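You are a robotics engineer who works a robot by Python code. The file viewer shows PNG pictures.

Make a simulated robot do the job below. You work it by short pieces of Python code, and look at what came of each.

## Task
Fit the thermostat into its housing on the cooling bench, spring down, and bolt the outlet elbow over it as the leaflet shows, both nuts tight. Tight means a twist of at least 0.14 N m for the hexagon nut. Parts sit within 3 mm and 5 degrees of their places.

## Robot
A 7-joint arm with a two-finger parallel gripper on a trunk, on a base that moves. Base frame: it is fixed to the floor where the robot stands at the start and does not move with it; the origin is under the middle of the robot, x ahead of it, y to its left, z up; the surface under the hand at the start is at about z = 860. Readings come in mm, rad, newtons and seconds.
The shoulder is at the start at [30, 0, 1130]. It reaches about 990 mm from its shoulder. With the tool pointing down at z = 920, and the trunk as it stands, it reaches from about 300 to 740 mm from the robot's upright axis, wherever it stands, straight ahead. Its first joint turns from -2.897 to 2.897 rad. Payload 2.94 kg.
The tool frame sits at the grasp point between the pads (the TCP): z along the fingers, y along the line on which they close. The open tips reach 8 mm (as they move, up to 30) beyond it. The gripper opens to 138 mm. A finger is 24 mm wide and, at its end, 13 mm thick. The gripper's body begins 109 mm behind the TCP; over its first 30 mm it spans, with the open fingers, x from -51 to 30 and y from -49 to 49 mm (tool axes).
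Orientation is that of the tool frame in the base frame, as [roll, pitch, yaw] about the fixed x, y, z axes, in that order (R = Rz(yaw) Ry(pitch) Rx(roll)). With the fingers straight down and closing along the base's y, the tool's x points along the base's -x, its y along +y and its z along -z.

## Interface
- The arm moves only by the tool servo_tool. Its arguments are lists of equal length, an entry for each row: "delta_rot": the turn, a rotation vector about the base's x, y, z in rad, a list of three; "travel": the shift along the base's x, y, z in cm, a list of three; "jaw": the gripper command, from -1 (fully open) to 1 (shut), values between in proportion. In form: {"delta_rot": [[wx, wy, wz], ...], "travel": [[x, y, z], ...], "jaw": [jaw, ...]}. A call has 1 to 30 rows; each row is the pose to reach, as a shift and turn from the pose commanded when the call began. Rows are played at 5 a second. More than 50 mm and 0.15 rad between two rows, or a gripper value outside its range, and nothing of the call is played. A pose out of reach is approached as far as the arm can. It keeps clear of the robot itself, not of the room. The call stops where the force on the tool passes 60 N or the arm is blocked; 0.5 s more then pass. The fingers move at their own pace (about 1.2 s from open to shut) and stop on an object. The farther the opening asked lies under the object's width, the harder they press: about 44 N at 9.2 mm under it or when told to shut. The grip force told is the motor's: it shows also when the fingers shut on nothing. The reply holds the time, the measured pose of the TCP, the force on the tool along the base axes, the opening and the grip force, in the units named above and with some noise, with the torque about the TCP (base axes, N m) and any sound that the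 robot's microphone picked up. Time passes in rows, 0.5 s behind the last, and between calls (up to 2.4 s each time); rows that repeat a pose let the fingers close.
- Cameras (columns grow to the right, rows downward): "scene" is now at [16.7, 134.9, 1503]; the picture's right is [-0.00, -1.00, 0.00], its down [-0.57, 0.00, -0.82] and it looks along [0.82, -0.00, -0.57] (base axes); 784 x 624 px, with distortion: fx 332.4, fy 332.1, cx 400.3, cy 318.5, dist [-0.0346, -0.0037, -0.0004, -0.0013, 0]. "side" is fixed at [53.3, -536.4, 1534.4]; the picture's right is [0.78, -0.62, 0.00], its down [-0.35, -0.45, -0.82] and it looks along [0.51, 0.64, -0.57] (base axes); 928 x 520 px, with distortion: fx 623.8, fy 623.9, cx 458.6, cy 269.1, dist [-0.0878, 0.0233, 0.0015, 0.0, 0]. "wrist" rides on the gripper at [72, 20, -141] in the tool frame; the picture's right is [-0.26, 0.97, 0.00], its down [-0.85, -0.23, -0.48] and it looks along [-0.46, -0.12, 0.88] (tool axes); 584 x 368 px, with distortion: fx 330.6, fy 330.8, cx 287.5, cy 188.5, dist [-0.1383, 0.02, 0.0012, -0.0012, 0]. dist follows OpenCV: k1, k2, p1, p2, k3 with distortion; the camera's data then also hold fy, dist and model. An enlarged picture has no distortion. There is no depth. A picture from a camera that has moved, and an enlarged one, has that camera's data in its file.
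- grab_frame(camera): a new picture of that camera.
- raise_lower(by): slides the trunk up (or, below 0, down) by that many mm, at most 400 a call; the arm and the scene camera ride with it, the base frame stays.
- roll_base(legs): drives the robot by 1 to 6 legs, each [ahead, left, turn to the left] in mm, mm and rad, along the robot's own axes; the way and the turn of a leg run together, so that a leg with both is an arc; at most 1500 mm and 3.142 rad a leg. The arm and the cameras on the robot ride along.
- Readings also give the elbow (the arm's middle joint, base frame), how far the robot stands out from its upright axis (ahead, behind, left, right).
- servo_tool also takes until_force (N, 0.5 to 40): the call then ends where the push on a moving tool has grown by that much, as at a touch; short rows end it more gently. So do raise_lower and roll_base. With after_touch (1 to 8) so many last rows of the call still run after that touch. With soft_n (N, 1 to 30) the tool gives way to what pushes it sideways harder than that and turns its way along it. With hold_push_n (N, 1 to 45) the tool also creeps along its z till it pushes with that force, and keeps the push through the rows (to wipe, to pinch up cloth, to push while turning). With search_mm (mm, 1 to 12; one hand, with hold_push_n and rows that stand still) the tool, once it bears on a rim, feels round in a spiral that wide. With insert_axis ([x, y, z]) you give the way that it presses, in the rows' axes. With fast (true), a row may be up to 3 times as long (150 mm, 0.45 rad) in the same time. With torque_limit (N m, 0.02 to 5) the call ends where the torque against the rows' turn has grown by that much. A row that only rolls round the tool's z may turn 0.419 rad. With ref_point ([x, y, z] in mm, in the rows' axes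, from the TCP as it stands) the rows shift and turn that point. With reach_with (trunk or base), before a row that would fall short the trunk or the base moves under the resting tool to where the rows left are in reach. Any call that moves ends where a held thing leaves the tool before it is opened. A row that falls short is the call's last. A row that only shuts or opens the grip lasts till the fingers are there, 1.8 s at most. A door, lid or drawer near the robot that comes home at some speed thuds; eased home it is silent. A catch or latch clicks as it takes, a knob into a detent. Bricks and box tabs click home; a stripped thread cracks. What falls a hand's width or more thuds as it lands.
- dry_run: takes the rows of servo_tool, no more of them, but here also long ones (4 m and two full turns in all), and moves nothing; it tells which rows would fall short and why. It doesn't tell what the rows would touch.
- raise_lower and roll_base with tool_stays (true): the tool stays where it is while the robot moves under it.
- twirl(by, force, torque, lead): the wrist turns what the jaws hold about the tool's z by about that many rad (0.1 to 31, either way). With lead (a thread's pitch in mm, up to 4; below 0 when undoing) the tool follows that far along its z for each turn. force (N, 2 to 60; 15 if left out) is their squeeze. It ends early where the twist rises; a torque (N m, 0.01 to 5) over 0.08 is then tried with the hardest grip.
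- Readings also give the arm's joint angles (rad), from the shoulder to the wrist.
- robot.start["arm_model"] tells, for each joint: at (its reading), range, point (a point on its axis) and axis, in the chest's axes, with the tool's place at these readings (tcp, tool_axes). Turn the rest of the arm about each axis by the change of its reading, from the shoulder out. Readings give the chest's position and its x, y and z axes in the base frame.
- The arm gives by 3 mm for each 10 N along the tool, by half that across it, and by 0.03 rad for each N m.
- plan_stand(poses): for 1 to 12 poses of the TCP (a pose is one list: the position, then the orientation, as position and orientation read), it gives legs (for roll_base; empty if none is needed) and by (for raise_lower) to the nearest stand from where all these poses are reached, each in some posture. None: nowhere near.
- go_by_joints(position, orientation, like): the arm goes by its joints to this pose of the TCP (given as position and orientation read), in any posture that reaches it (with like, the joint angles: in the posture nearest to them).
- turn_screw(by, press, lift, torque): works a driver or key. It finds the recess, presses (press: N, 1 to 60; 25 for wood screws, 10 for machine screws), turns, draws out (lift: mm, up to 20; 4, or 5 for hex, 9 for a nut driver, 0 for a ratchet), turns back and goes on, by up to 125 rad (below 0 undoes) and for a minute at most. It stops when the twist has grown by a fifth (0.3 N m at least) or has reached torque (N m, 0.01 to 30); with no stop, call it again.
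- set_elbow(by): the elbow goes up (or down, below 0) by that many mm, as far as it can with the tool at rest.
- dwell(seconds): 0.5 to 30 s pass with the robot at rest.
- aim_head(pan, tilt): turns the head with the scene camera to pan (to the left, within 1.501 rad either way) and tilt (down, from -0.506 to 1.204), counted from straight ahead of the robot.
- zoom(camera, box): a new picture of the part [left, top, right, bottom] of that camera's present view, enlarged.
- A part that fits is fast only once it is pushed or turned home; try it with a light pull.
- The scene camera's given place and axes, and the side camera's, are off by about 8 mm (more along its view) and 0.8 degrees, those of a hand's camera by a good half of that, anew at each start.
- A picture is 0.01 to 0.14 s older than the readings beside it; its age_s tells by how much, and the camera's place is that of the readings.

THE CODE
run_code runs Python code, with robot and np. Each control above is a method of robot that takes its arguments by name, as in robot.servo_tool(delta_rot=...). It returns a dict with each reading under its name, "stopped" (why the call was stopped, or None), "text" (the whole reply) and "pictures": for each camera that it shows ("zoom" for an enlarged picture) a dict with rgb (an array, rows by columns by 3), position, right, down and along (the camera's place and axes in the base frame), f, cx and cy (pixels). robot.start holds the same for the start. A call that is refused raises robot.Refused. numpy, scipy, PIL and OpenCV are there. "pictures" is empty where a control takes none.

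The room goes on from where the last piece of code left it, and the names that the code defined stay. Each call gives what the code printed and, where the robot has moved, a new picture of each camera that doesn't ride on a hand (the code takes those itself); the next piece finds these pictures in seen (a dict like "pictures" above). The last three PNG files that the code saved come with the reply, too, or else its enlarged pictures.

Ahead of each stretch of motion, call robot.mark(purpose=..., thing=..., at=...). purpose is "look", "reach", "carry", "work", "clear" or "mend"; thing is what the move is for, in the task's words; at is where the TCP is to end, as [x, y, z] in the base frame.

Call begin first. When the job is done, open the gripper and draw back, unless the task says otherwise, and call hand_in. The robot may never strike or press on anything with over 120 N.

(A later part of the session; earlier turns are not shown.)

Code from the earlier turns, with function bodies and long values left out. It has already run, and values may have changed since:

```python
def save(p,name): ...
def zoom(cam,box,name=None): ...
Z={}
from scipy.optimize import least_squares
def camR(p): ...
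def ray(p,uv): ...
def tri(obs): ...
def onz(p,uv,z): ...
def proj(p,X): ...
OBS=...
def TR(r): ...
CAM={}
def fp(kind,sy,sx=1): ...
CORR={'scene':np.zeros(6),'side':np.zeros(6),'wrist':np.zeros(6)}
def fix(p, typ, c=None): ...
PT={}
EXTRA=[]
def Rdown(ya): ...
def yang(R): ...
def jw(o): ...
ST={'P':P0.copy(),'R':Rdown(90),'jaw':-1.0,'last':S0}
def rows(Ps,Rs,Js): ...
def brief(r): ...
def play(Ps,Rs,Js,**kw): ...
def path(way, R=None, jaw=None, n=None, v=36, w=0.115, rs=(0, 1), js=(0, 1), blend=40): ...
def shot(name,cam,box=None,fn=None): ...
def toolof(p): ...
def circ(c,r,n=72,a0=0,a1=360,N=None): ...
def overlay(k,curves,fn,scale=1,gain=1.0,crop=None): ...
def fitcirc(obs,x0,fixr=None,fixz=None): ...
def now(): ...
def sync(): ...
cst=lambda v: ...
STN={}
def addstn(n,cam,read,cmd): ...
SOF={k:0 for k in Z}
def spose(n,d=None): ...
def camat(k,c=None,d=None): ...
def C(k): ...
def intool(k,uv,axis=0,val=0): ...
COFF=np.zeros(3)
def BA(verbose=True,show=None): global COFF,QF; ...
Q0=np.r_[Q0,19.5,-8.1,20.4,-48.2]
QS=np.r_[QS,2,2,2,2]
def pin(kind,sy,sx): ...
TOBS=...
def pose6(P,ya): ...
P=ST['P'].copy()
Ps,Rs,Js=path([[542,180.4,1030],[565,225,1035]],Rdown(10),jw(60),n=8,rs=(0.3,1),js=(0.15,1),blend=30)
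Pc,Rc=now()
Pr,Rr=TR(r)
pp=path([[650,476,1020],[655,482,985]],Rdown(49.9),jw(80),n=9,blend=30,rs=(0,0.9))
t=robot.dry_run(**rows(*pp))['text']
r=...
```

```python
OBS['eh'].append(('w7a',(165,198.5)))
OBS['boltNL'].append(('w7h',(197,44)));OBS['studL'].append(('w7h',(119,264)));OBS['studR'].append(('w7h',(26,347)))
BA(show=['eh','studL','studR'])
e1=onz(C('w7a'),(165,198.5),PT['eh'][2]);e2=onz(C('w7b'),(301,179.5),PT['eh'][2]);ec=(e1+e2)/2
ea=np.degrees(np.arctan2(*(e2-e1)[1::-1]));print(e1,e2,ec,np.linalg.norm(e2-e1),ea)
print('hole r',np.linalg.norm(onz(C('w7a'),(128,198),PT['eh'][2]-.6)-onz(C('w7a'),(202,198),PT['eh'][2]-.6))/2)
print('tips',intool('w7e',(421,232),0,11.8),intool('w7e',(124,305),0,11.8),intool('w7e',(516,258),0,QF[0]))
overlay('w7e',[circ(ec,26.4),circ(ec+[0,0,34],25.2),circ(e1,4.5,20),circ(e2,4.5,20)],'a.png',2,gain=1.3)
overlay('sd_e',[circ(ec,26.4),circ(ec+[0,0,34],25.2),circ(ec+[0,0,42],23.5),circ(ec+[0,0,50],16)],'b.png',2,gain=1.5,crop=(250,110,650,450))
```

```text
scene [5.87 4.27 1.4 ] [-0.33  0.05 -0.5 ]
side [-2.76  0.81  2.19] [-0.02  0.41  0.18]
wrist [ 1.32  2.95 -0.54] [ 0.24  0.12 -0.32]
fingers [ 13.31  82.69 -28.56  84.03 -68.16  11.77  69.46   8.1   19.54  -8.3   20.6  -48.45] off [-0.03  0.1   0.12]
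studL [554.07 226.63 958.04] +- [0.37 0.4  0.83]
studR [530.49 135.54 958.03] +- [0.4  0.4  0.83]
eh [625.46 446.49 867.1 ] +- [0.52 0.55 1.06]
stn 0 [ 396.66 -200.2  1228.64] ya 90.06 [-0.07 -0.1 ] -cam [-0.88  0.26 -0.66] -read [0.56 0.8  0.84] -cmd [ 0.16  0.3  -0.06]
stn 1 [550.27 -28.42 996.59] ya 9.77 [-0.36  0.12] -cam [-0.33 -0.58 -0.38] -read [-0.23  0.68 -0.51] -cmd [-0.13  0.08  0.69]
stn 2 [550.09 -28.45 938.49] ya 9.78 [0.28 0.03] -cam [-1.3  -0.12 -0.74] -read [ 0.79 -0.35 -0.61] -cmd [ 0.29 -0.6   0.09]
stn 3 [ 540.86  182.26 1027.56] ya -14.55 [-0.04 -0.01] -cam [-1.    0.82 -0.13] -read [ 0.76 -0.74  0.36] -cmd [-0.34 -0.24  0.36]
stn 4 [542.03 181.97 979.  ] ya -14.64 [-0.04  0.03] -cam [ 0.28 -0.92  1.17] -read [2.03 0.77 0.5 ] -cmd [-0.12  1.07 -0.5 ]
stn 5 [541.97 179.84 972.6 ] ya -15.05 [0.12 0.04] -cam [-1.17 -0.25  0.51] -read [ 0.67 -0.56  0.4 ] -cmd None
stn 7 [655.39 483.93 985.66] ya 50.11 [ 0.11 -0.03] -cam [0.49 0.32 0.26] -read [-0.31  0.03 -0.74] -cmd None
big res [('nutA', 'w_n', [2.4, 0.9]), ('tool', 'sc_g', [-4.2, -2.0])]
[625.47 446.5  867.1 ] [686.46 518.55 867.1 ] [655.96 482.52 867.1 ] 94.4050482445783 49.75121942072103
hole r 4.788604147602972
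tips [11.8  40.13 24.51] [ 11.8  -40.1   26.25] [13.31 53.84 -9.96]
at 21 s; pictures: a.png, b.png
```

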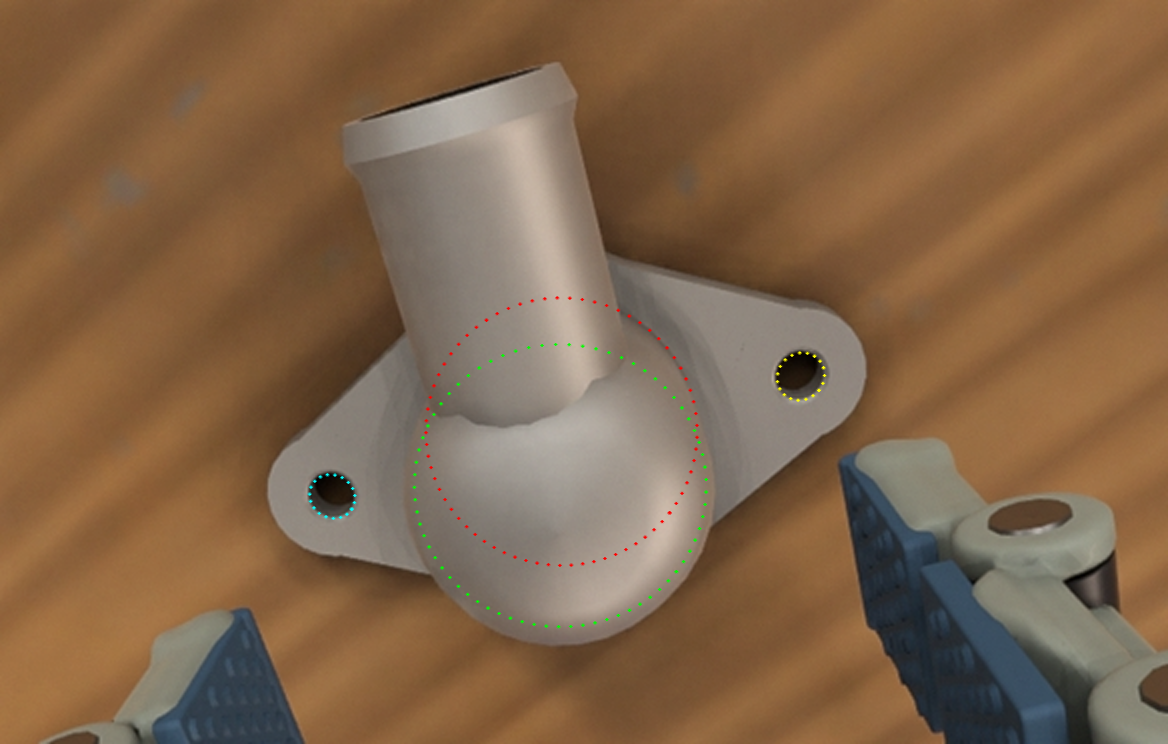

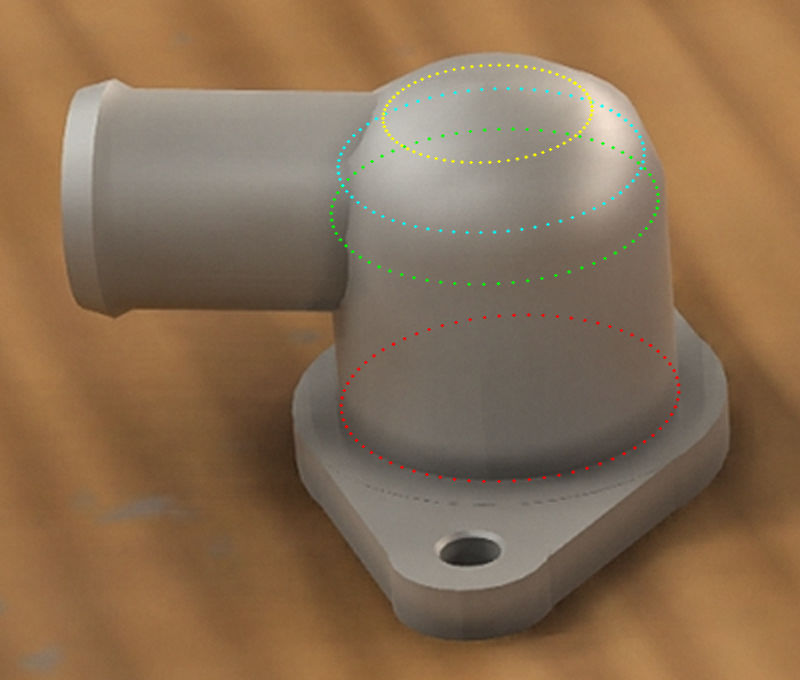

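```python
ST['P'],ST['R']=spose(7)
Ps,Rs,Js=path([[ec[0],ec[1],914]],Rdown(ea),jw(68),n=7,js=(0.3,1))
r=play(Ps+[Ps[-1]]*3,Rs+[Rs[-1]]*3,Js+[jw(56),jw(43),jw(43)])
shot('w8','wrist',[130,20,450,222],'a.png');shot('sd8','side',[320,165,430,245],'b.png')
addstn(8,CAM['w8'][1],r['position'],None);SOF['w8']=SOF['sd8']=8;print(CAM['w8'][1][0])
```

```text
t 24.1 P [655.3 480.8 912. ] ya 49.57 tilt [-0.02 -0.03] F [-1.0, -0.3, 1.6] T [-0.06, 0.06, -0.01] open 52.7 grip 41.9 stop None
[656.23 482.44 913.42]
at 24 s; pictures: scene, side, a.png, b.png
```

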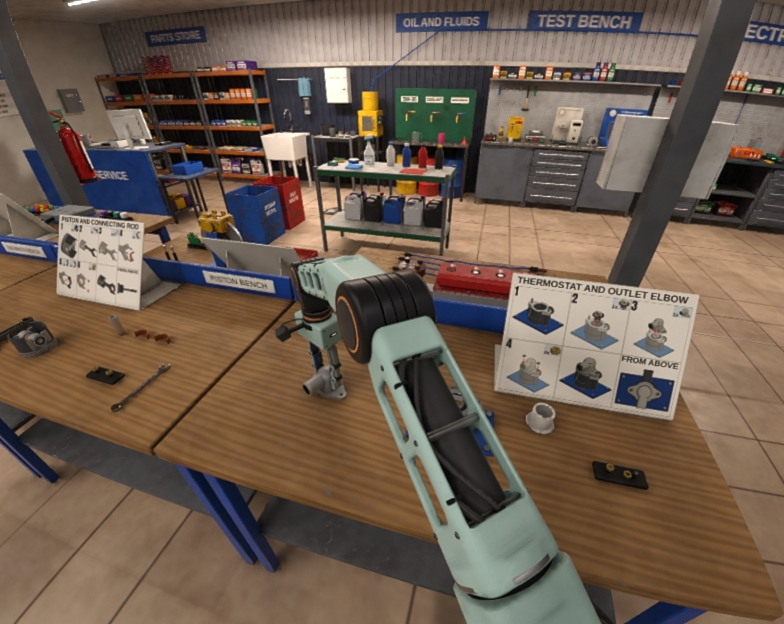

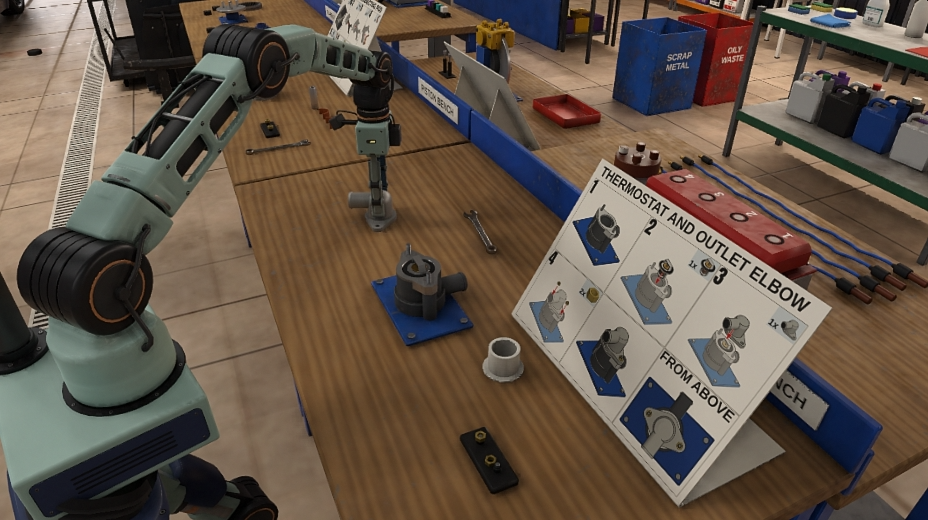

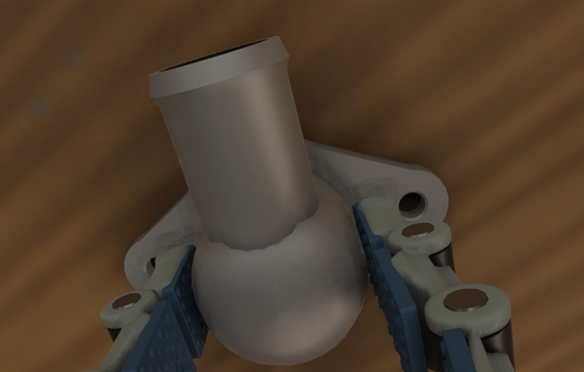

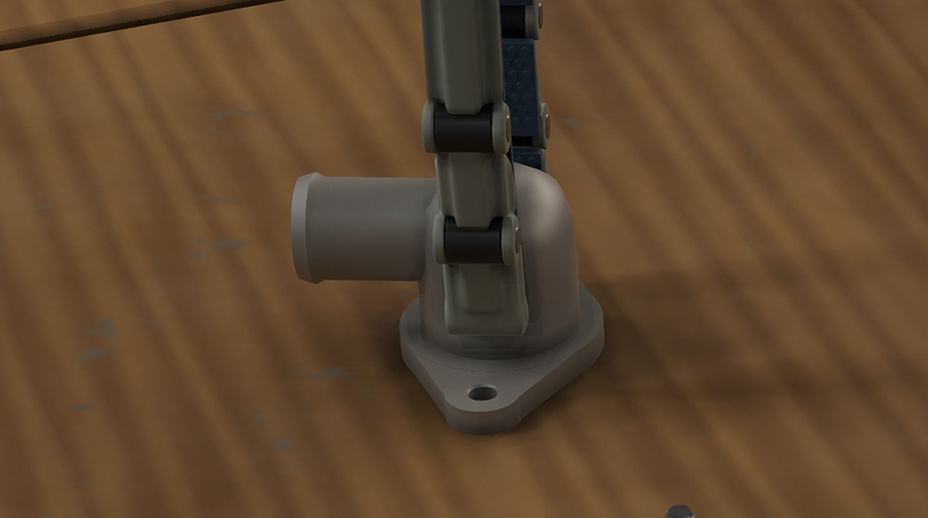

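```python
robot.mark(purpose='carry',thing='outlet elbow',at=[542,181,992])
hc=(PT['studL']+PT['studR'])/2;sa=np.degrees(np.arctan2(*(PT['studL']-PT['studR'])[1::-1]));print(hc,sa)
P=ST['P'].copy()
pp=path([[P[0]-4,P[1]-8,1040],[hc[0],hc[1],1045],[hc[0],hc[1],1019]],Rdown(sa),None,n=18,rs=(0.15,0.85),blend=70)
print(np.array(pp[0]))
r=play(*pp)
shot('w9','wrist',[130,20,450,222],'a.png');shot('sd9','side',[365,205,475,305],'b.png');shot('sc9','scene',[410,345,520,435],'c.png')
addstn(9,CAM['w9'][1],r['position'],None);SOF['w9']=SOF['sd9']=SOF['sc9']=9;print(CAM['w9'][1][0])
```

```text
[542.28 181.08 958.03] 75.48595889851204
[[ 655.81  482.22  918.81]
 [ 655.35  481.3   933.23]
 [ 654.59  479.78  957.28]
 [ 653.52  477.53  986.08]
 [ 649.89  468.41 1013.05]
 [ 642.31  448.51 1032.1 ]
 [ 632.57  422.63 1040.11]
 [ 622.46  395.59 1041.35]
 [ 612.33  368.5  1041.81]
 [ 602.21  341.41 1042.27]
 [ 592.08  314.32 1042.73]
 [ 581.95  287.23 1043.19]
 [ 571.83  260.14 1043.65]
 [ 561.7   233.05 1043.95]
 [ 551.59  206.   1042.65]
 [ 543.45  184.22 1037.  ]
 [ 542.28  181.08 1023.82]
 [ 542.28  181.08 1019.  ]]
t 28.1 P [ 542.1  179.1 1017.7] ya 75.13 tilt [ 0.13 -0.19] F [0.4, 0.7, -1.6] T [-0.02, 0.0, -0.01] open 52.7 grip 41.4 stop None
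[ 543.4   179.33 1018.88]
at 28 s; pictures: scene, side, a.png, b.png, c.png
```

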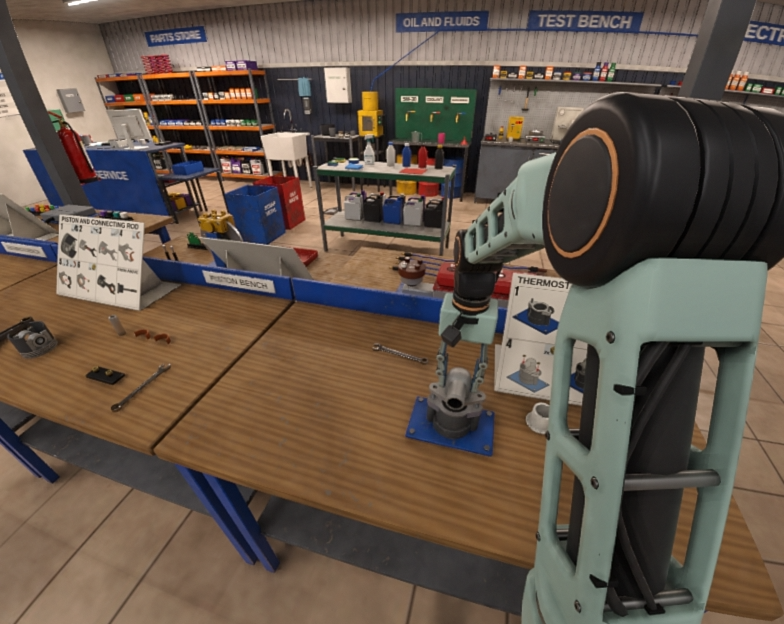

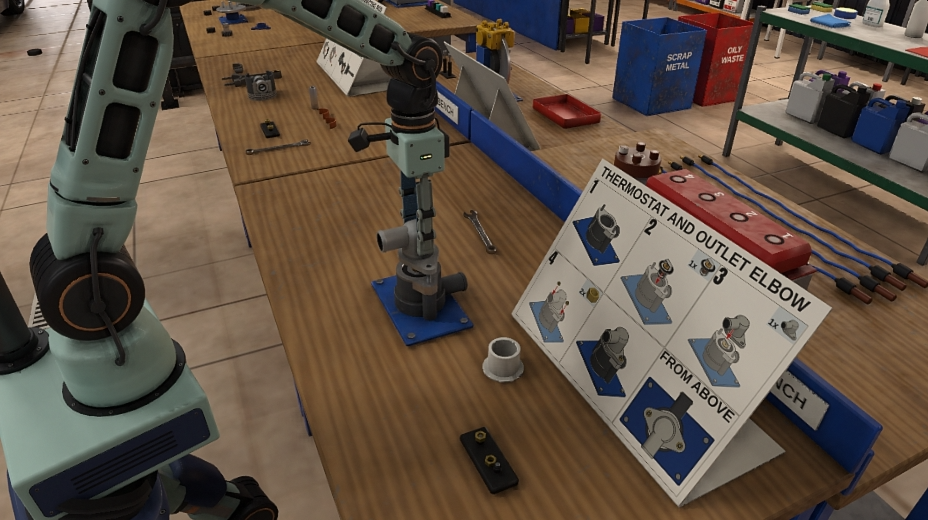

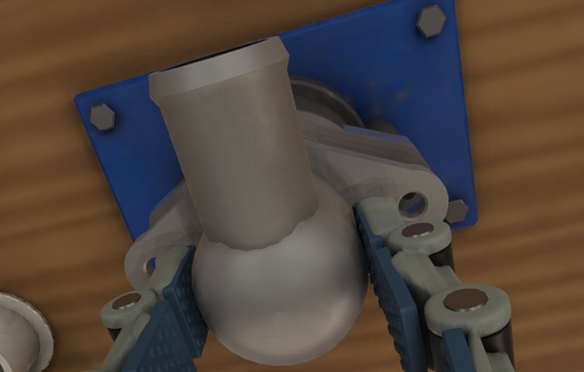

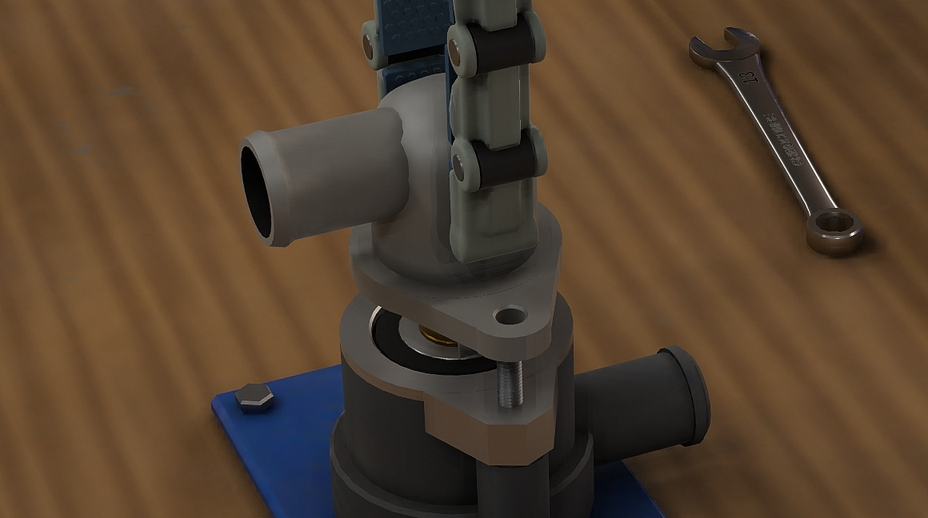

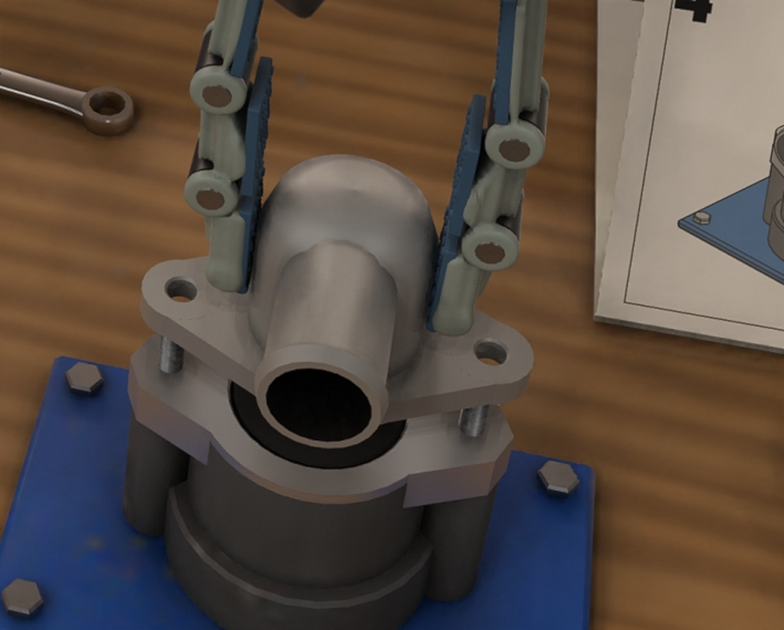

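```python
import inspect
CORR['scene2']=CORR['scene'].copy()
def BA(verbose=True,show=None,stn=None):
    global QF,COFF
    names=list(OBS); X0=np.array([PT[n] if n in PT else tri([(C(c),uv) for c,uv in OBS[n]])[0] for n in names])
    types=['scene','side','wrist','scene2'];sl=list(STN);nq=len(Q0);i1=24+nq;i2=i1+3*len(names)
    def un(x): return {t:x[6*i:6*i+6] for i,t in enumerate(types)},x[24:i1],x[i1:i2].reshape(-1,3),dict(zip(sl,x[i2:-3].reshape(-1,6))),x[-3:]
    memo={}
    def res(x,detail=False):
        cs,q,X,G,off=un(x);r=[];cache={};det=[]
        def cam(k):
            if k not in cache:
                c=cs[CAM[k][0]];d=G.get(SOF[k]) if CAM[k][0]=='wrist' else None
                key=(k,c.tobytes(),None if d is None else d.tobytes())
                if key not in memo:
                    p=camat(k,c,d);memo[key]=(p['position'],camR(p),p['f'],p['cx'],p['cy'])
                cache[k]=memo[key]
            return cache[k]
        def pj(k,Xn):
            o,R,f,cx,cy=cam(k);c=(Xn-o)@R;return np.array([c[0]/c[2]*f+cx,c[1]/c[2]*f+cy])
        for n,Xn in zip(names,X):
            for k,uv in OBS[n]:
                e=pj(k,Xn)-uv;r+=list(e/1.0);det.append((n,k,e))
        sp={}
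        for k,uv,f in TOBS:
            if SOF[k] not in sp: sp[SOF[k]]=spose(SOF[k],G[SOF[k]])
            P,R=sp[SOF[k]];e=pj(k,P+R@f(q))-uv;r+=list(e/(2.5 if SOF[k]==0 else 1.5));det.append(('tool',k,e))
        for t in types[:3]:
            s=(5,0.009) if t!='wrist' else (3,0.005)
            r+=list(cs[t][:3]/(np.array([1,1,1.5])*s[0]))+list(cs[t][3:]/s[1])
        r+=list((cs['scene2']-cs['scene'])/np.array([1.5,1.5,1.5,.002,.002,.002]))
        r+=list((q-Q0)/QS)
        for n in sl:
            s=STN[n];d=G[n];r+=list(d[:3]/1.0)+list(d[3:]/0.0015)+list((s['P']+d[:3]-s['read'])/1.0)
            if s['cmd'] is not None: r+=list((s['P']+d[:3]-s['cmd']-off)/0.7)
        r+=list(off/3)
        D=dict(zip(names,X))
        for f in EXTRA: r+=list(np.atleast_1d(f(D)))
        return det if detail else np.array(r)
    x0=np.r_[np.concatenate([CORR[t] for t in types]),QF if len(QF)==nq else np.r_[QF,Q0[len(QF):]],X0.ravel(),np.concatenate([STN[n]['d'] for n in sl]),COFF]
    s=least_squares(res,x0,loss='soft_l1',f_scale=2,x_scale='jac',max_nfev=15)
    cs,QF,X,G,COFF=un(s.x)
    for t in types: CORR[t]=cs[t]
    for n in sl: STN[n]['d']=G[n]
    PT.update(dict(zip(names,X)))
    sd=np.sqrt(np.diag(np.linalg.inv(s.jac.T@s.jac)));sX=un(sd)[2]
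    if verbose:
        for t in types: print(t,cs[t][:3],np.degrees(cs[t][3:]))
        print('fingers',QF)
        for n,a,b in zip(names,X,sX):
            if show is None or n in show: print(n,a,'+-',b)
        for n in (stn or sl[-2:]):
            P,R=spose(n);print('stn',n,P,'ya %.2f'%yang(R),np.degrees(R[:2,2]),'-cam',G[n][:3],'-read',P-STN[n]['read'])
        print('big res',[(n,k,np.round(e,1).tolist()) for n,k,e in res(s.x,True) if np.abs(e).max()>2.2])
CAM['sc9']=('scene2',None);CAM['sc7']=('scene2',None)
OBS['boltNR'].append(('w9',(102,117)));OBS['boltNL']+=[('w9',(431,21)),('sc9',(22,596)),('sd9',(254,395))];OBS['boltFR'].append(('sc9',(559,476)))
OBS['boltFL']=[('w9',(457,212)),('sc9',(83,377))]
OBS['hR9']=[('sd9',(510,315)),('sc9',(490,351))];OBS['hL9']=[('w9',(412.5,205)),('sc9',(181,289.5))]
OBS['sbR']=[('sd9',(510.5,401)),('sc9',(473,428)),('sd6',(491,364)),('sc6',(566,390))]
OBS['sbL']=[('sc9',(171.5,366)),('sd6',(352,164)),('sc6',(201,316))]
OBS['studL']+=[('sd6',(348.5,97))];OBS['studR']+=[('sd6',(489,294))]
EXTRA.append(lambda D:[(D['boltFL'][2]-D['boltNR'][2])/0.1])
Q0=np.r_[Q0,39.9,-7.5,41,-47];QS=np.r_[QS,2,2,2,2]
def pin2(kind,sy,sx,i): return (lambda q:np.array([sx*q[0],sy*q[i],q[i+1]])) if kind=='d' else (lambda q:np.array([sx*q[0],sy*q[i+2],q[i+3]]))
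TOBS+=[('w9',(418,230),pin2('d',1,1,12)),('w9',(126,300),pin2('d',-1,1,12)),('w9',(465,300),pin2('m',1,1,12)),('sc9',(210,198),pin2('d',1,1,12)),('sc9',(490,252),pin2('d',-1,1,12)),('sc9',(218,96),pin2('m',1,1,12)),('sc9',(514,150),pin2('m',-1,1,12)),('sd9',(459,167),pin2('d',-1,1,12)),('sd9',(455,52),pin2('m',-1,1,12))]
BA(show=['studL','studR','sbL','sbR','hR9','hL9'])
P,R=spose(9);print('tool',R.T@(PT['hL9']-P),R.T@(PT['hR9']-P),np.linalg.norm(PT['hL9']-PT['hR9']))
print('errL',PT['studL']-PT['hL9'],'errR',PT['studR']-PT['hR9'])
```

```text
scene [5.77 4.52 1.32] [-0.31  0.06 -0.5 ]
side [-2.63  0.92  2.  ] [-0.01  0.4   0.17]
wrist [ 1.32  3.05 -0.61] [ 0.26  0.12 -0.34]
scene2 [5.85 5.17 1.69] [-0.26  0.06 -0.46]
fingers [ 13.25  82.74 -28.57  84.09 -68.19  11.76  69.47   8.06  19.54  -8.33  20.6  -48.48  40.07  -7.19  40.89 -46.94]
studL [554.01 226.58 958.28] +- [0.34 0.37 0.74]
studR [530.35 135.55 958.28] +- [0.36 0.36 0.74]
hR9 [530.55 134.63 972.38] +- [0.48 0.43 0.83]
hL9 [554.06 225.43 972.89] +- [0.81 0.45 1.28]
sbR [529.82 135.18 938.96] +- [0.4  0.36 0.78]
sbL [553.89 226.46 938.47] +- [0.46 0.42 0.84]
stn 8 [655.77 481.62 912.71] ya 49.73 [-0.13 -0.11] -cam [-0.47 -0.82 -0.71] -read [0.47 0.82 0.71]
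stn 9 [ 543.01  179.49 1018.01] ya 75.25 [ 0.08 -0.21] -cam [-0.39  0.16 -0.87] -read [0.91 0.39 0.31]
big res [('nutA', 'w_n', [2.4, 0.9]), ('tool', 'sc_g', [-4.2, -2.1])]
tool [ 1.11 47.38 44.97] [  0.74 -46.41  45.77] 93.79330359950973
errL [ -0.04   1.15 -14.61] errR [ -0.2    0.92 -14.1 ]
at 28 s; pictures: none, as the robot has not moved
```

```python
ST['P'],ST['R']=spose(9)
P=ST['P'].copy();x,y=P[0]-0.15,P[1]+1.0
Ps=[[x,y,P[2]-d] for d in (1.5,4,6.5,9,12.5,16.5,20.5,23.5,25.5,27,28.5,30)]
r=play(Ps,[ST['R']]*len(Ps),[ST['jaw']]*len(Ps),until_force=8)
shot('w10','wrist',[130,20,450,222],'a.png');shot('sd10','side',[365,205,475,305],'b.png');shot('sc10','scene',[410,345,520,435],'c.png');print(CAM['w10'][1][0])
```

```text
time: 31.1
position: [543.0, 180.7, 993.3]
orientation: [-3.139, 0.003, 2.882]
contact_force: [0.0, 0.1, -2.8]
torque: [-0.03, -0.03, -0.01]
opening: 52.7
grip_force: 41.1
joint angles: [0.031, 0.391, 0.061, 1.831, -0.031, 0.918, 0.307]
elbow: [236.5, 168.3, 1450.8]
joints allow a turn about the tool's z of: [3.665, -4.189]
trunk travel left (down, up): [-350.0, 104.0]
robot x, y, heading: [43.9, 170.8, 0.003]
stands out: [552.0, 283.0, 283.0, 283.0]
chest position: [43.0, 170.7, 1128.8]
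chest axes: [[1.0, 0.003, -0.0002], [-0.003, 1.0, 0.0], [0.0002, 0.0, 1.0]]
head pan, tilt: [-0.002, 0.607]
stopped in row 12: the force on the tool changed by as much as was asked; the commanded pose now lies on the row's line, as far along as the tool got
t 31.1 P [543.  180.7 993.3] ya 75.13 tilt [ 0.13 -0.19] F [0.0, 0.1, -2.8] T [-0.03, -0.03, -0.01] open 52.7 grip 41.1 stop stopped in row 12: the force on the tool changed by as much as was asked; the commanded pose now lies on the row's line, as far along as the tool got
[542.89 181.47 993.06]
at 31 s; pictures: scene, side, a.png, b.png, c.png
```

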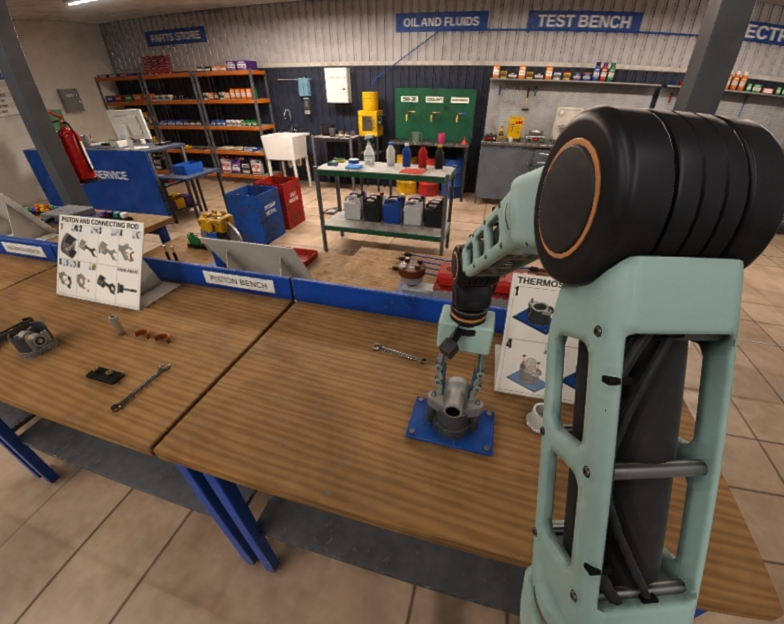

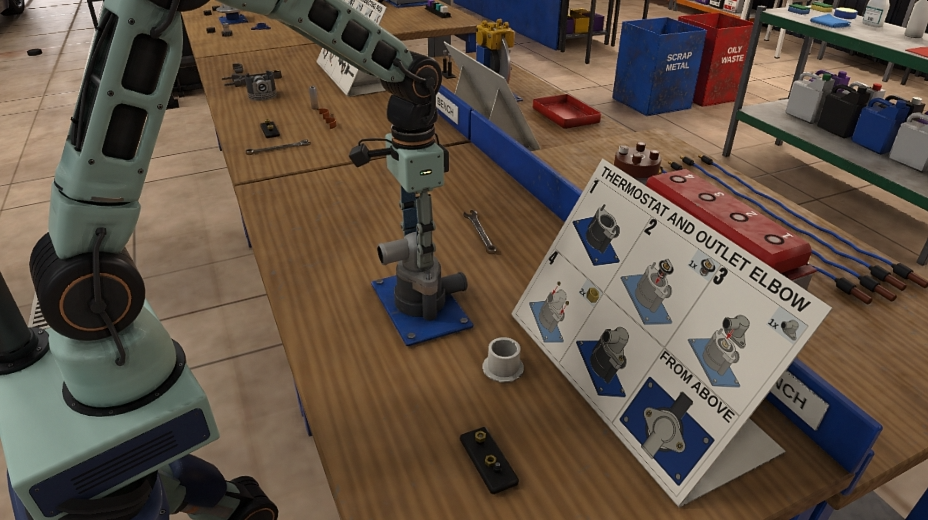

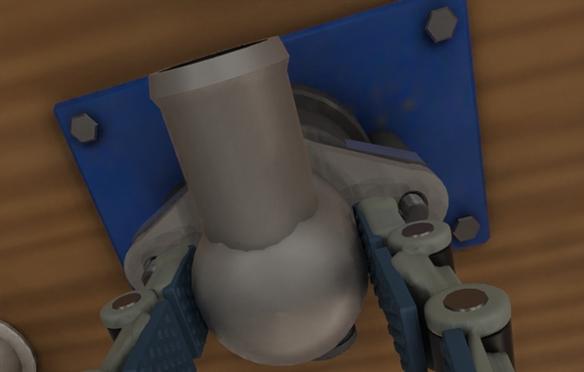

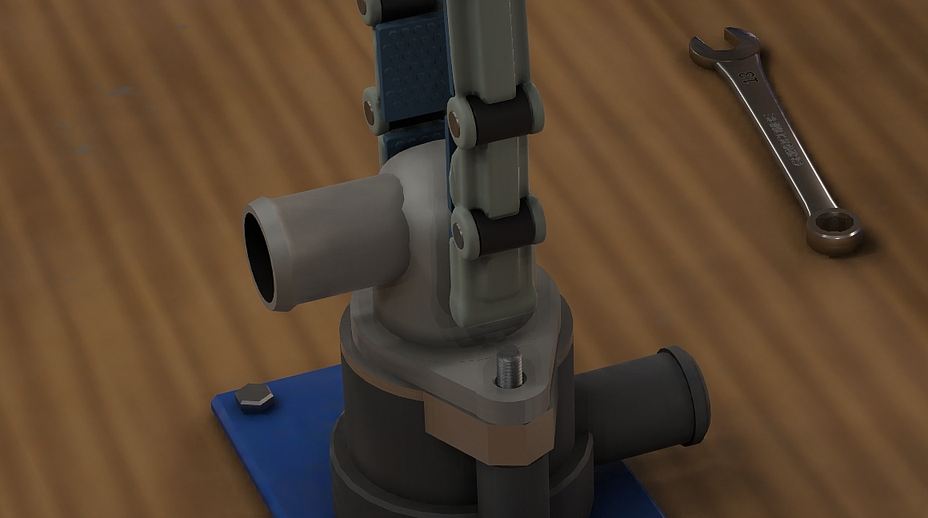

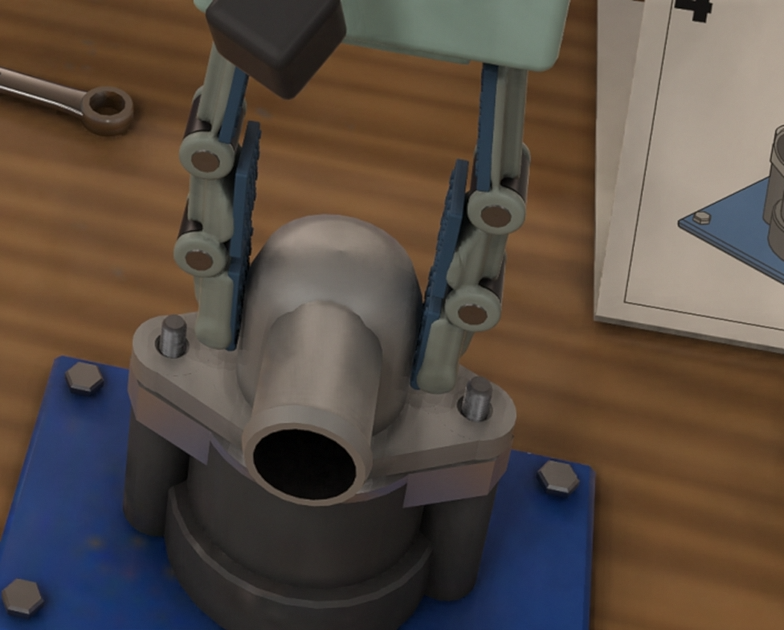

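```python
addstn(10,CAM['w10'][1],ST['last']['position'],None);SOF['w10']=SOF['sd10']=SOF['sc10']=10;CAM['sc10']=('scene2',None)
def hexang(k,uvs,z):
    X=np.array([onz(C(k),uv,z) for uv in uvs]);c=X.mean(0);d=X-c
    a=np.angle(np.mean(np.exp(6j*np.arctan2(d[:,1],d[:,0]))))/6
    print('hex c',c,'R',np.linalg.norm(d,axis=1).mean(),'flat normal',(np.degrees(a)+30)%60);return c,(np.degrees(a)+30)%60
hexang('w_n',[(388,170),(415,186),(414,218),(388,234),(360,218),(362,186)],PT['nutA'][2])
hexang('sd_n',[(407,94),(436,107),(434,130),(404,141),(374,127),(377,105)],PT['nutA'][2])
hexang('w_n',[(255,157),(277,176),(272,208),(245,218),(223,198),(228,166)],PT['nutB'][2])
hexang('sd_n',[(473,240),(499,257),(491,281),(458,288),(432,271),(440,247)],PT['nutB'][2])
robot.mark(purpose='clear',thing='outlet elbow',at=[542,180,1045])
ST['P']=np.array([542.9,180.8,993.2]);ST['R']=spose(9)[1]
P=ST['P'].copy()
r=play([P+[0,0,-0.8],P+[0,0,-0.8],P+[0,0,-0.5]],[ST['R']]*3,[jw(43),jw(58),jw(64)])
robot.mark(purpose='reach',thing='first nut',at=[422,-125,907.5])
E=2.5
Rg=Rdown(194.8);tgt=PT['nutA']+E*Rg[:,0]
pp=path([[P[0],P[1],1062],[tgt[0]+8,tgt[1]+20,1030],[tgt[0],tgt[1],942]],Rg,jw(28),n=24,rs=(0.14,0.92),js=(0.25,0.8),blend=60)
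print(np.array(pp[0])[:9]);t=robot.dry_run(**rows(*pp))['text'];print(t)
if 'every row' in t:
    r=play(*pp);print(r['joint angles'])
    shot('w11','wrist',[215,70,355,160],'a.png');shot('sd11','side',[430,390,550,500],'b.png');shot('sd11h','side',[365,225,475,305],'c.png')
    addstn(11,CAM['w11'][1],r['position'],None);SOF['w11']=SOF['sd11']=SOF['sd11h']=11;print(CAM['w11'][1][0])
```

```text
hex c [ 421.13 -123.31  885.03] R 7.945824391747043 flat normal 17.026569332566247
hex c [ 421.54 -122.64  885.03] R 7.09353732131709 flat normal 17.186323067185747
hex c [ 409.63 -156.62  878.09] R 7.673979713031197 flat normal 6.245972596240513
hex c [ 409.56 -156.83  878.09] R 7.004110145949898 flat normal 6.978367364669946
t 32.3 P [541.  180.4 992.8] ya 75.24 tilt [ 0.29 -0.23] F [0.2, 1.0, 0.8] T [0.02, -0.03, 0.02] open 63.4 grip 0.2 stop None
[[ 542.9   180.8   996.17]
 [ 542.9   180.8  1006.6 ]
 [ 542.9   180.8  1023.97]
 [ 541.09  176.23 1043.79]
 [ 534.68  160.   1054.42]
 [ 527.08  140.79 1056.72]
 [ 519.44  121.45 1055.36]
 [ 511.82  102.17 1053.2 ]
 [ 504.19   82.88 1051.04]]
every row is in reach
t 37.5 P [ 420.7 -124.3  941.2] ya -165.34 tilt [-0.2  -0.05] F [0.2, -0.6, -0.3] T [-0.01, -0.07, 0.0] open 28.3 grip 0.2 stop None
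[0.806, 0.45, 0.12, 1.92, -0.079, 0.778, -2.466]
[ 421.23 -125.12  941.57]
at 37 s; pictures: scene, side, a.png, b.png, c.png
```

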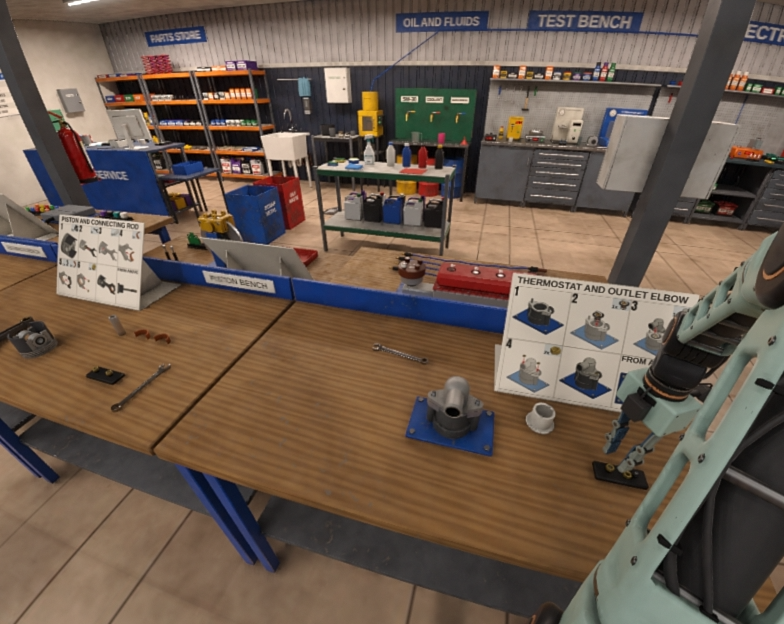

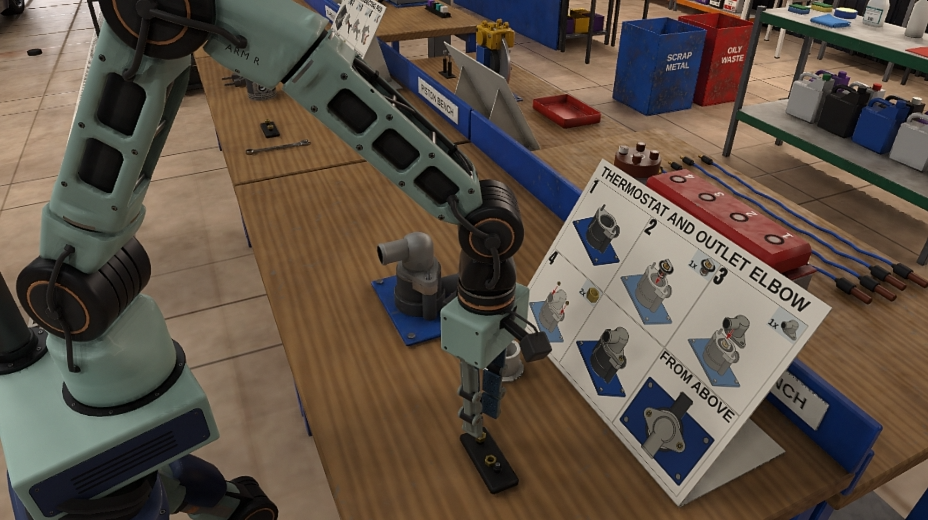

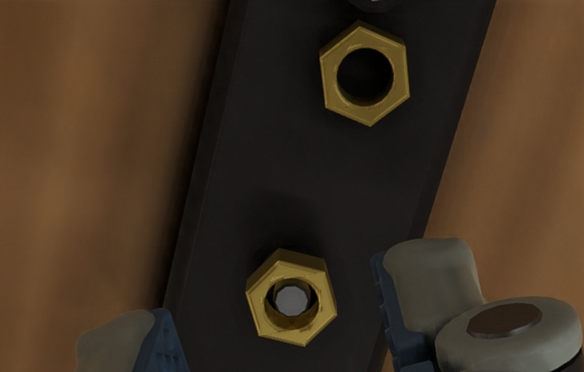

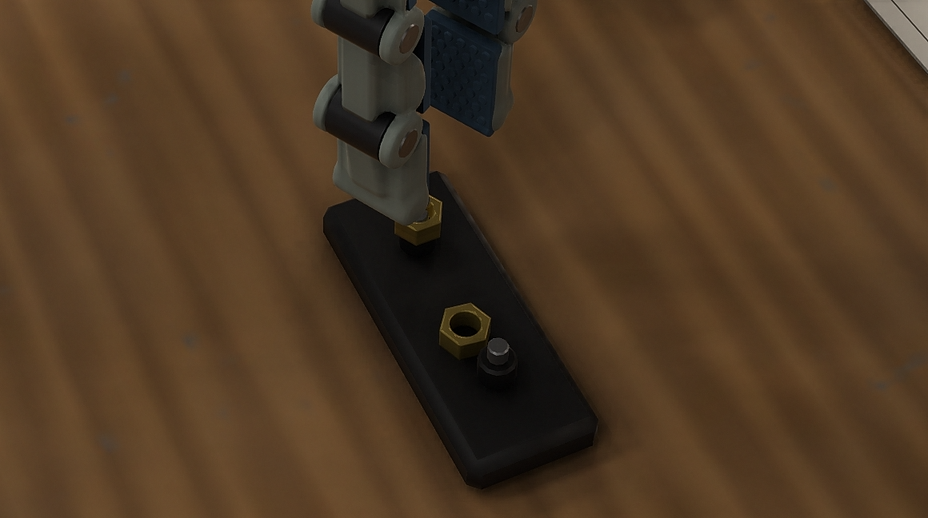

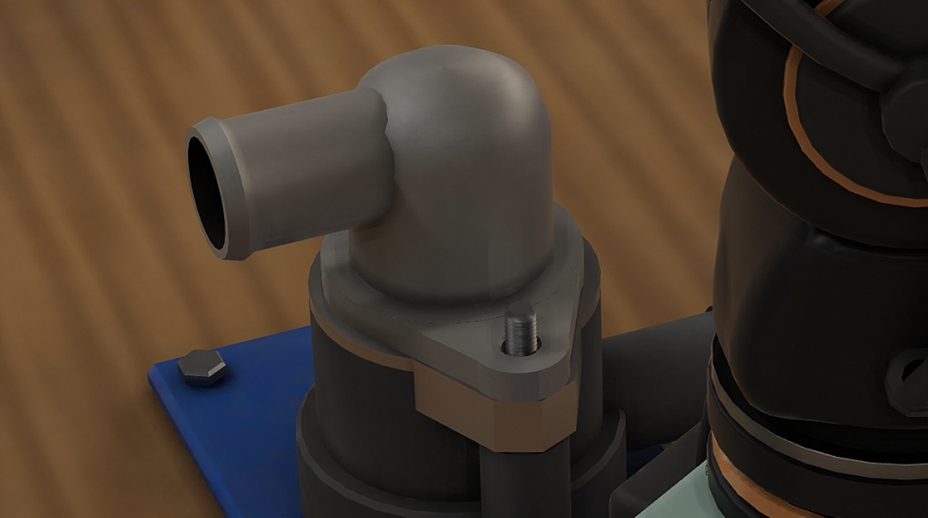

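```python
vA=[(279,261),(321,267),(337,310),(305,347),(261,339),(246,295)];vB=[(360,26),(403,42),(410,96),(370,126),(326,108),(320,57)]
OBS['nutA'].append(('w11',tuple(np.mean(vA,0))));OBS['nutB']+=[('w11',tuple(np.mean(vB,0))),('sd11',(465,322.5))];OBS['peg'].append(('sd11',(498,346.5)))
Q0=np.r_[Q0,27.7,-7.3,28.7,-47.2];QS=np.r_[QS,2,2,2,2]
TOBS+=[('w11',(504,321),pin2('d',1,1,16)),('sd11',(406,144),pin2('d',1,1,16)),('sd11',(409,39),pin2('m',1,1,16)),('sd11',(524,20),pin2('d',-1,1,16))]
BA(show=['nutA','nutB','peg','studL','studR'])
cA,aA=hexang('w11',vA,PT['nutA'][2]);cB,aB=hexang('w11',vB,PT['nutB'][2])
print('tips',intool('w11',(372,257),0,11.8),intool('w11',(168,308),0,11.8))
# nut height: vertical edge in the side view
def height(k,top,bot,z):
    X=onz(C(k),top,z);hs=np.linspace(0,20,201);uv=proj(C(k),X-np.outer(hs,[0,0,1]));return hs[np.argmin(np.linalg.norm(uv-bot,axis=1))]
print(height('sd_n',(404,141),(404,166),PT['nutA'][2]),height('sd_n',(458,288),(458,312),PT['nutB'][2]))
print('flange top',height('sd11h',(520,312),(521,347),PT['studR'][2]))
```

```text
scene [5.66 4.59 1.07] [-0.29  0.07 -0.53]
side [-2.46  0.55  2.07] [-0.02  0.39  0.14]
wrist [ 1.33  3.04 -0.71] [ 0.24  0.12 -0.35]
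scene2 [5.74 5.28 1.47] [-0.25  0.06 -0.49]
fingers [ 13.2   82.76 -28.66  84.14 -68.27  11.76  69.48   7.96  19.54  -8.36  20.6  -48.51  40.09  -7.23  40.91 -46.97  28.08  -6.95  28.61 -46.49]
studL [553.97 226.52 958.38] +- [0.33 0.36 0.7 ]
studR [530.33 135.48 958.38] +- [0.34 0.34 0.7 ]
nutA [ 421.13 -122.98  885.25] +- [0.41 0.39 0.8 ]
nutB [ 409.6  -156.87  878.25] +- [0.43 0.4  0.8 ]
peg [ 408.63 -171.7   882.9 ] +- [0.45 0.42 0.8 ]
stn 10 [542.94 181.08 993.18] ya 75.19 [ 0.08 -0.11] -cam [ 0.06 -0.38  0.12] -read [-0.06  0.38 -0.12]
stn 11 [ 421.09 -124.4   941.04] ya -165.28 [-0.2  -0.07] -cam [-0.14  0.72 -0.53] -read [ 0.39 -0.1  -0.16]
big res [('tool', 'sc_g', [-4.3, -2.0])]
hex c [ 421.   -123.02  885.25] R 7.520581725655176 flat normal 18.99465668478075
hex c [ 409.7  -156.79  878.25] R 7.472724016720503 flat normal 8.096886645878293
tips [11.8  14.58 29.  ] [ 11.8  -14.36  29.32]
8.3 8.0
flange top 10.700000000000001
at 37 s; pictures: none, as the robot has not moved
```

```python
ST['P'],ST['R']=spose(11)
Rg=Rdown(198.2);tgt=np.array([421.05,-123.0,907.1])+E*Rg[:,0]
Ps,Rs,Js=path([tgt],Rg,jw(22),n=5)
r=play(Ps+[Ps[-1]]*3,Rs+[Rs[-1]]*3,Js+[jw(16),jw(6),jw(3)])
shot('w12','wrist',[235,115,335,178],'a.png');shot('sd12','side',[445,400,525,470],'b.png')
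addstn(12,CAM['w12'][1],r['position'],None);SOF['w12']=SOF['sd12']=12;print(CAM['w12'][1][0])
```

```text
t 39.8 P [ 421.6 -127.1  905.2] ya -161.85 tilt [ 0.25 -0.1 ] F [0.4, 0.1, -0.3] T [-0.01, 0.0, 0.04] open 13.3 grip 30.7 stop None
[ 423.67 -126.6   908.33]
at 40 s; pictures: scene, side, a.png, b.png
```

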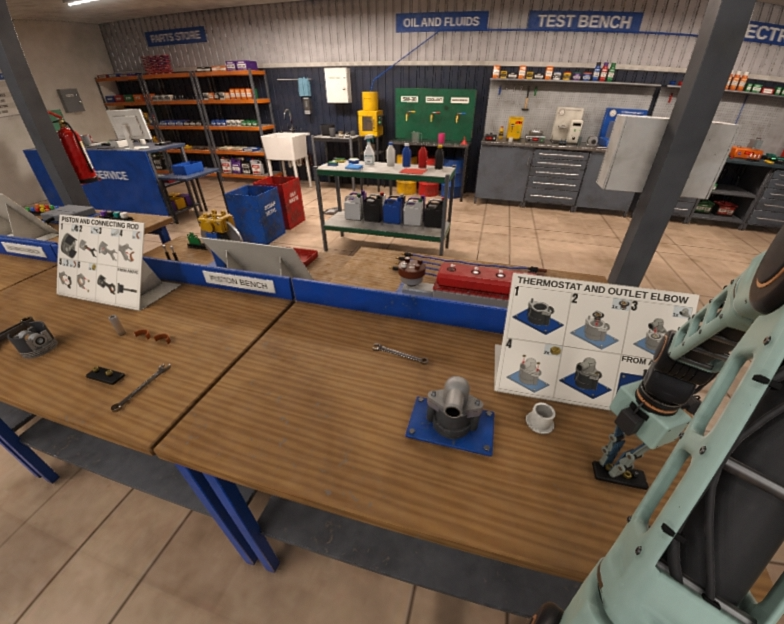

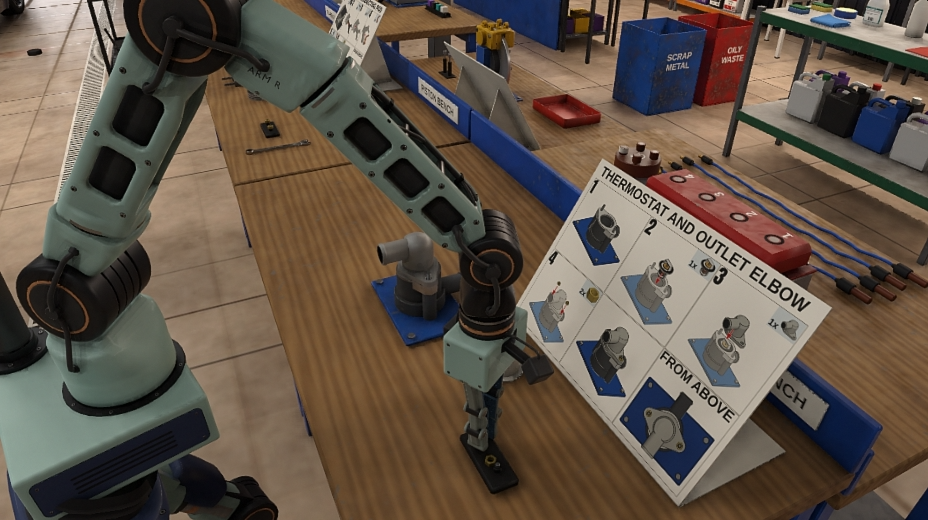

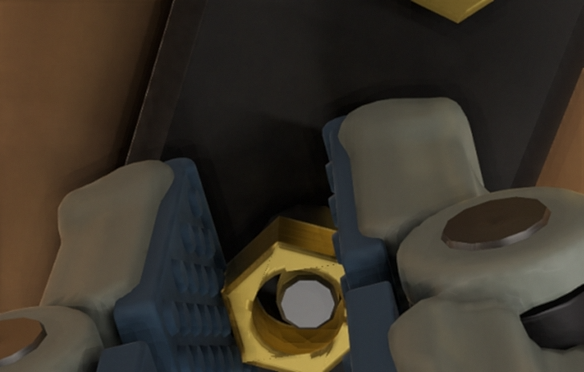

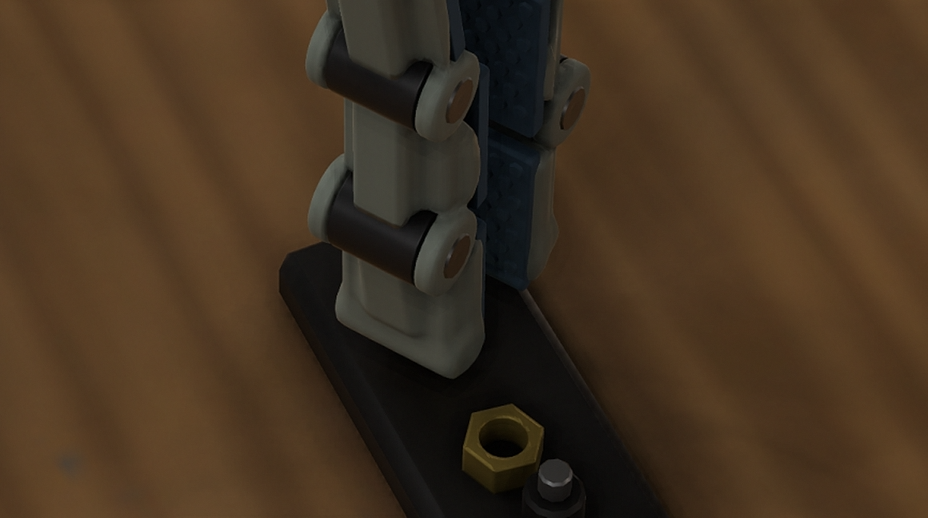

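```python
vA=[(278,243),(340,263),(350,345),(299,385),(243,361),(227,290)]
P,R=spose(12)
X=np.array([intool('w12',uv,2,21.9) for uv in [(278,243),(243,361),(227,290)]]);print(X)
robot.mark(purpose='carry',thing='first nut',at=[532,132,987])
Rg=Rdown(201);nt=np.array([-3.6,0,21.9])
tgt=PT['studR']+[0,0,8+8.5]-Rg@nt;print(tgt)
P=ST['P'].copy()
pp=path([[P[0],P[1],975],[tgt[0]-8,tgt[1]-25,1022],[tgt[0],tgt[1],1012],tgt],Rg,None,n=17,rs=(0.2,0.8),blend=45)
print(np.array(pp[0]))
r=play(*pp)
shot('w13','wrist',[225,105,345,215],'a.png');shot('sd13','side',[395,235,465,295],'b.png');shot('sc13','scene',[445,365,505,415],'c.png')
addstn(13,CAM['w13'][1],r['position'],None);SOF['w13']=SOF['sd13']=SOF['sc13']=13;CAM['sc13']=('scene2',None);print(CAM['w13'][1][0])
```

```text
[[ 3.8  -0.05 21.9 ]
 [-7.14 -6.52 21.9 ]
 [ 0.42 -5.96 21.9 ]]
[531.62 132.12 996.78]
[[ 421.83 -125.37  911.32]
 [ 421.83 -125.37  923.97]
 [ 421.9  -125.21  945.04]
 [ 425.92 -116.03  967.69]
 [ 434.64  -96.11  980.13]
 [ 444.55  -73.48  985.49]
 [ 454.53  -50.7   990.1 ]
 [ 464.5   -27.91  994.7 ]
 [ 474.48   -5.12  999.31]
 [ 484.46   17.67 1003.92]
 [ 494.43   40.45 1008.52]
 [ 504.41   63.24 1013.13]
 [ 514.34   86.14 1017.23]
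 [ 523.93  109.46 1018.81]
 [ 530.32  128.04 1012.23]
 [ 531.62  132.12 1001.  ]
 [ 531.62  132.12  996.78]]
t 43.6 P [530.  131.  996.7] ya -158.87 tilt [0.17 0.13] F [-0.7, -0.1, -0.2] T [0.02, -0.03, -0.02] open 13.3 grip 29.8 stop None
[532.07 131.38 997.64]
at 44 s; pictures: scene, side, a.png, b.png, c.png
```

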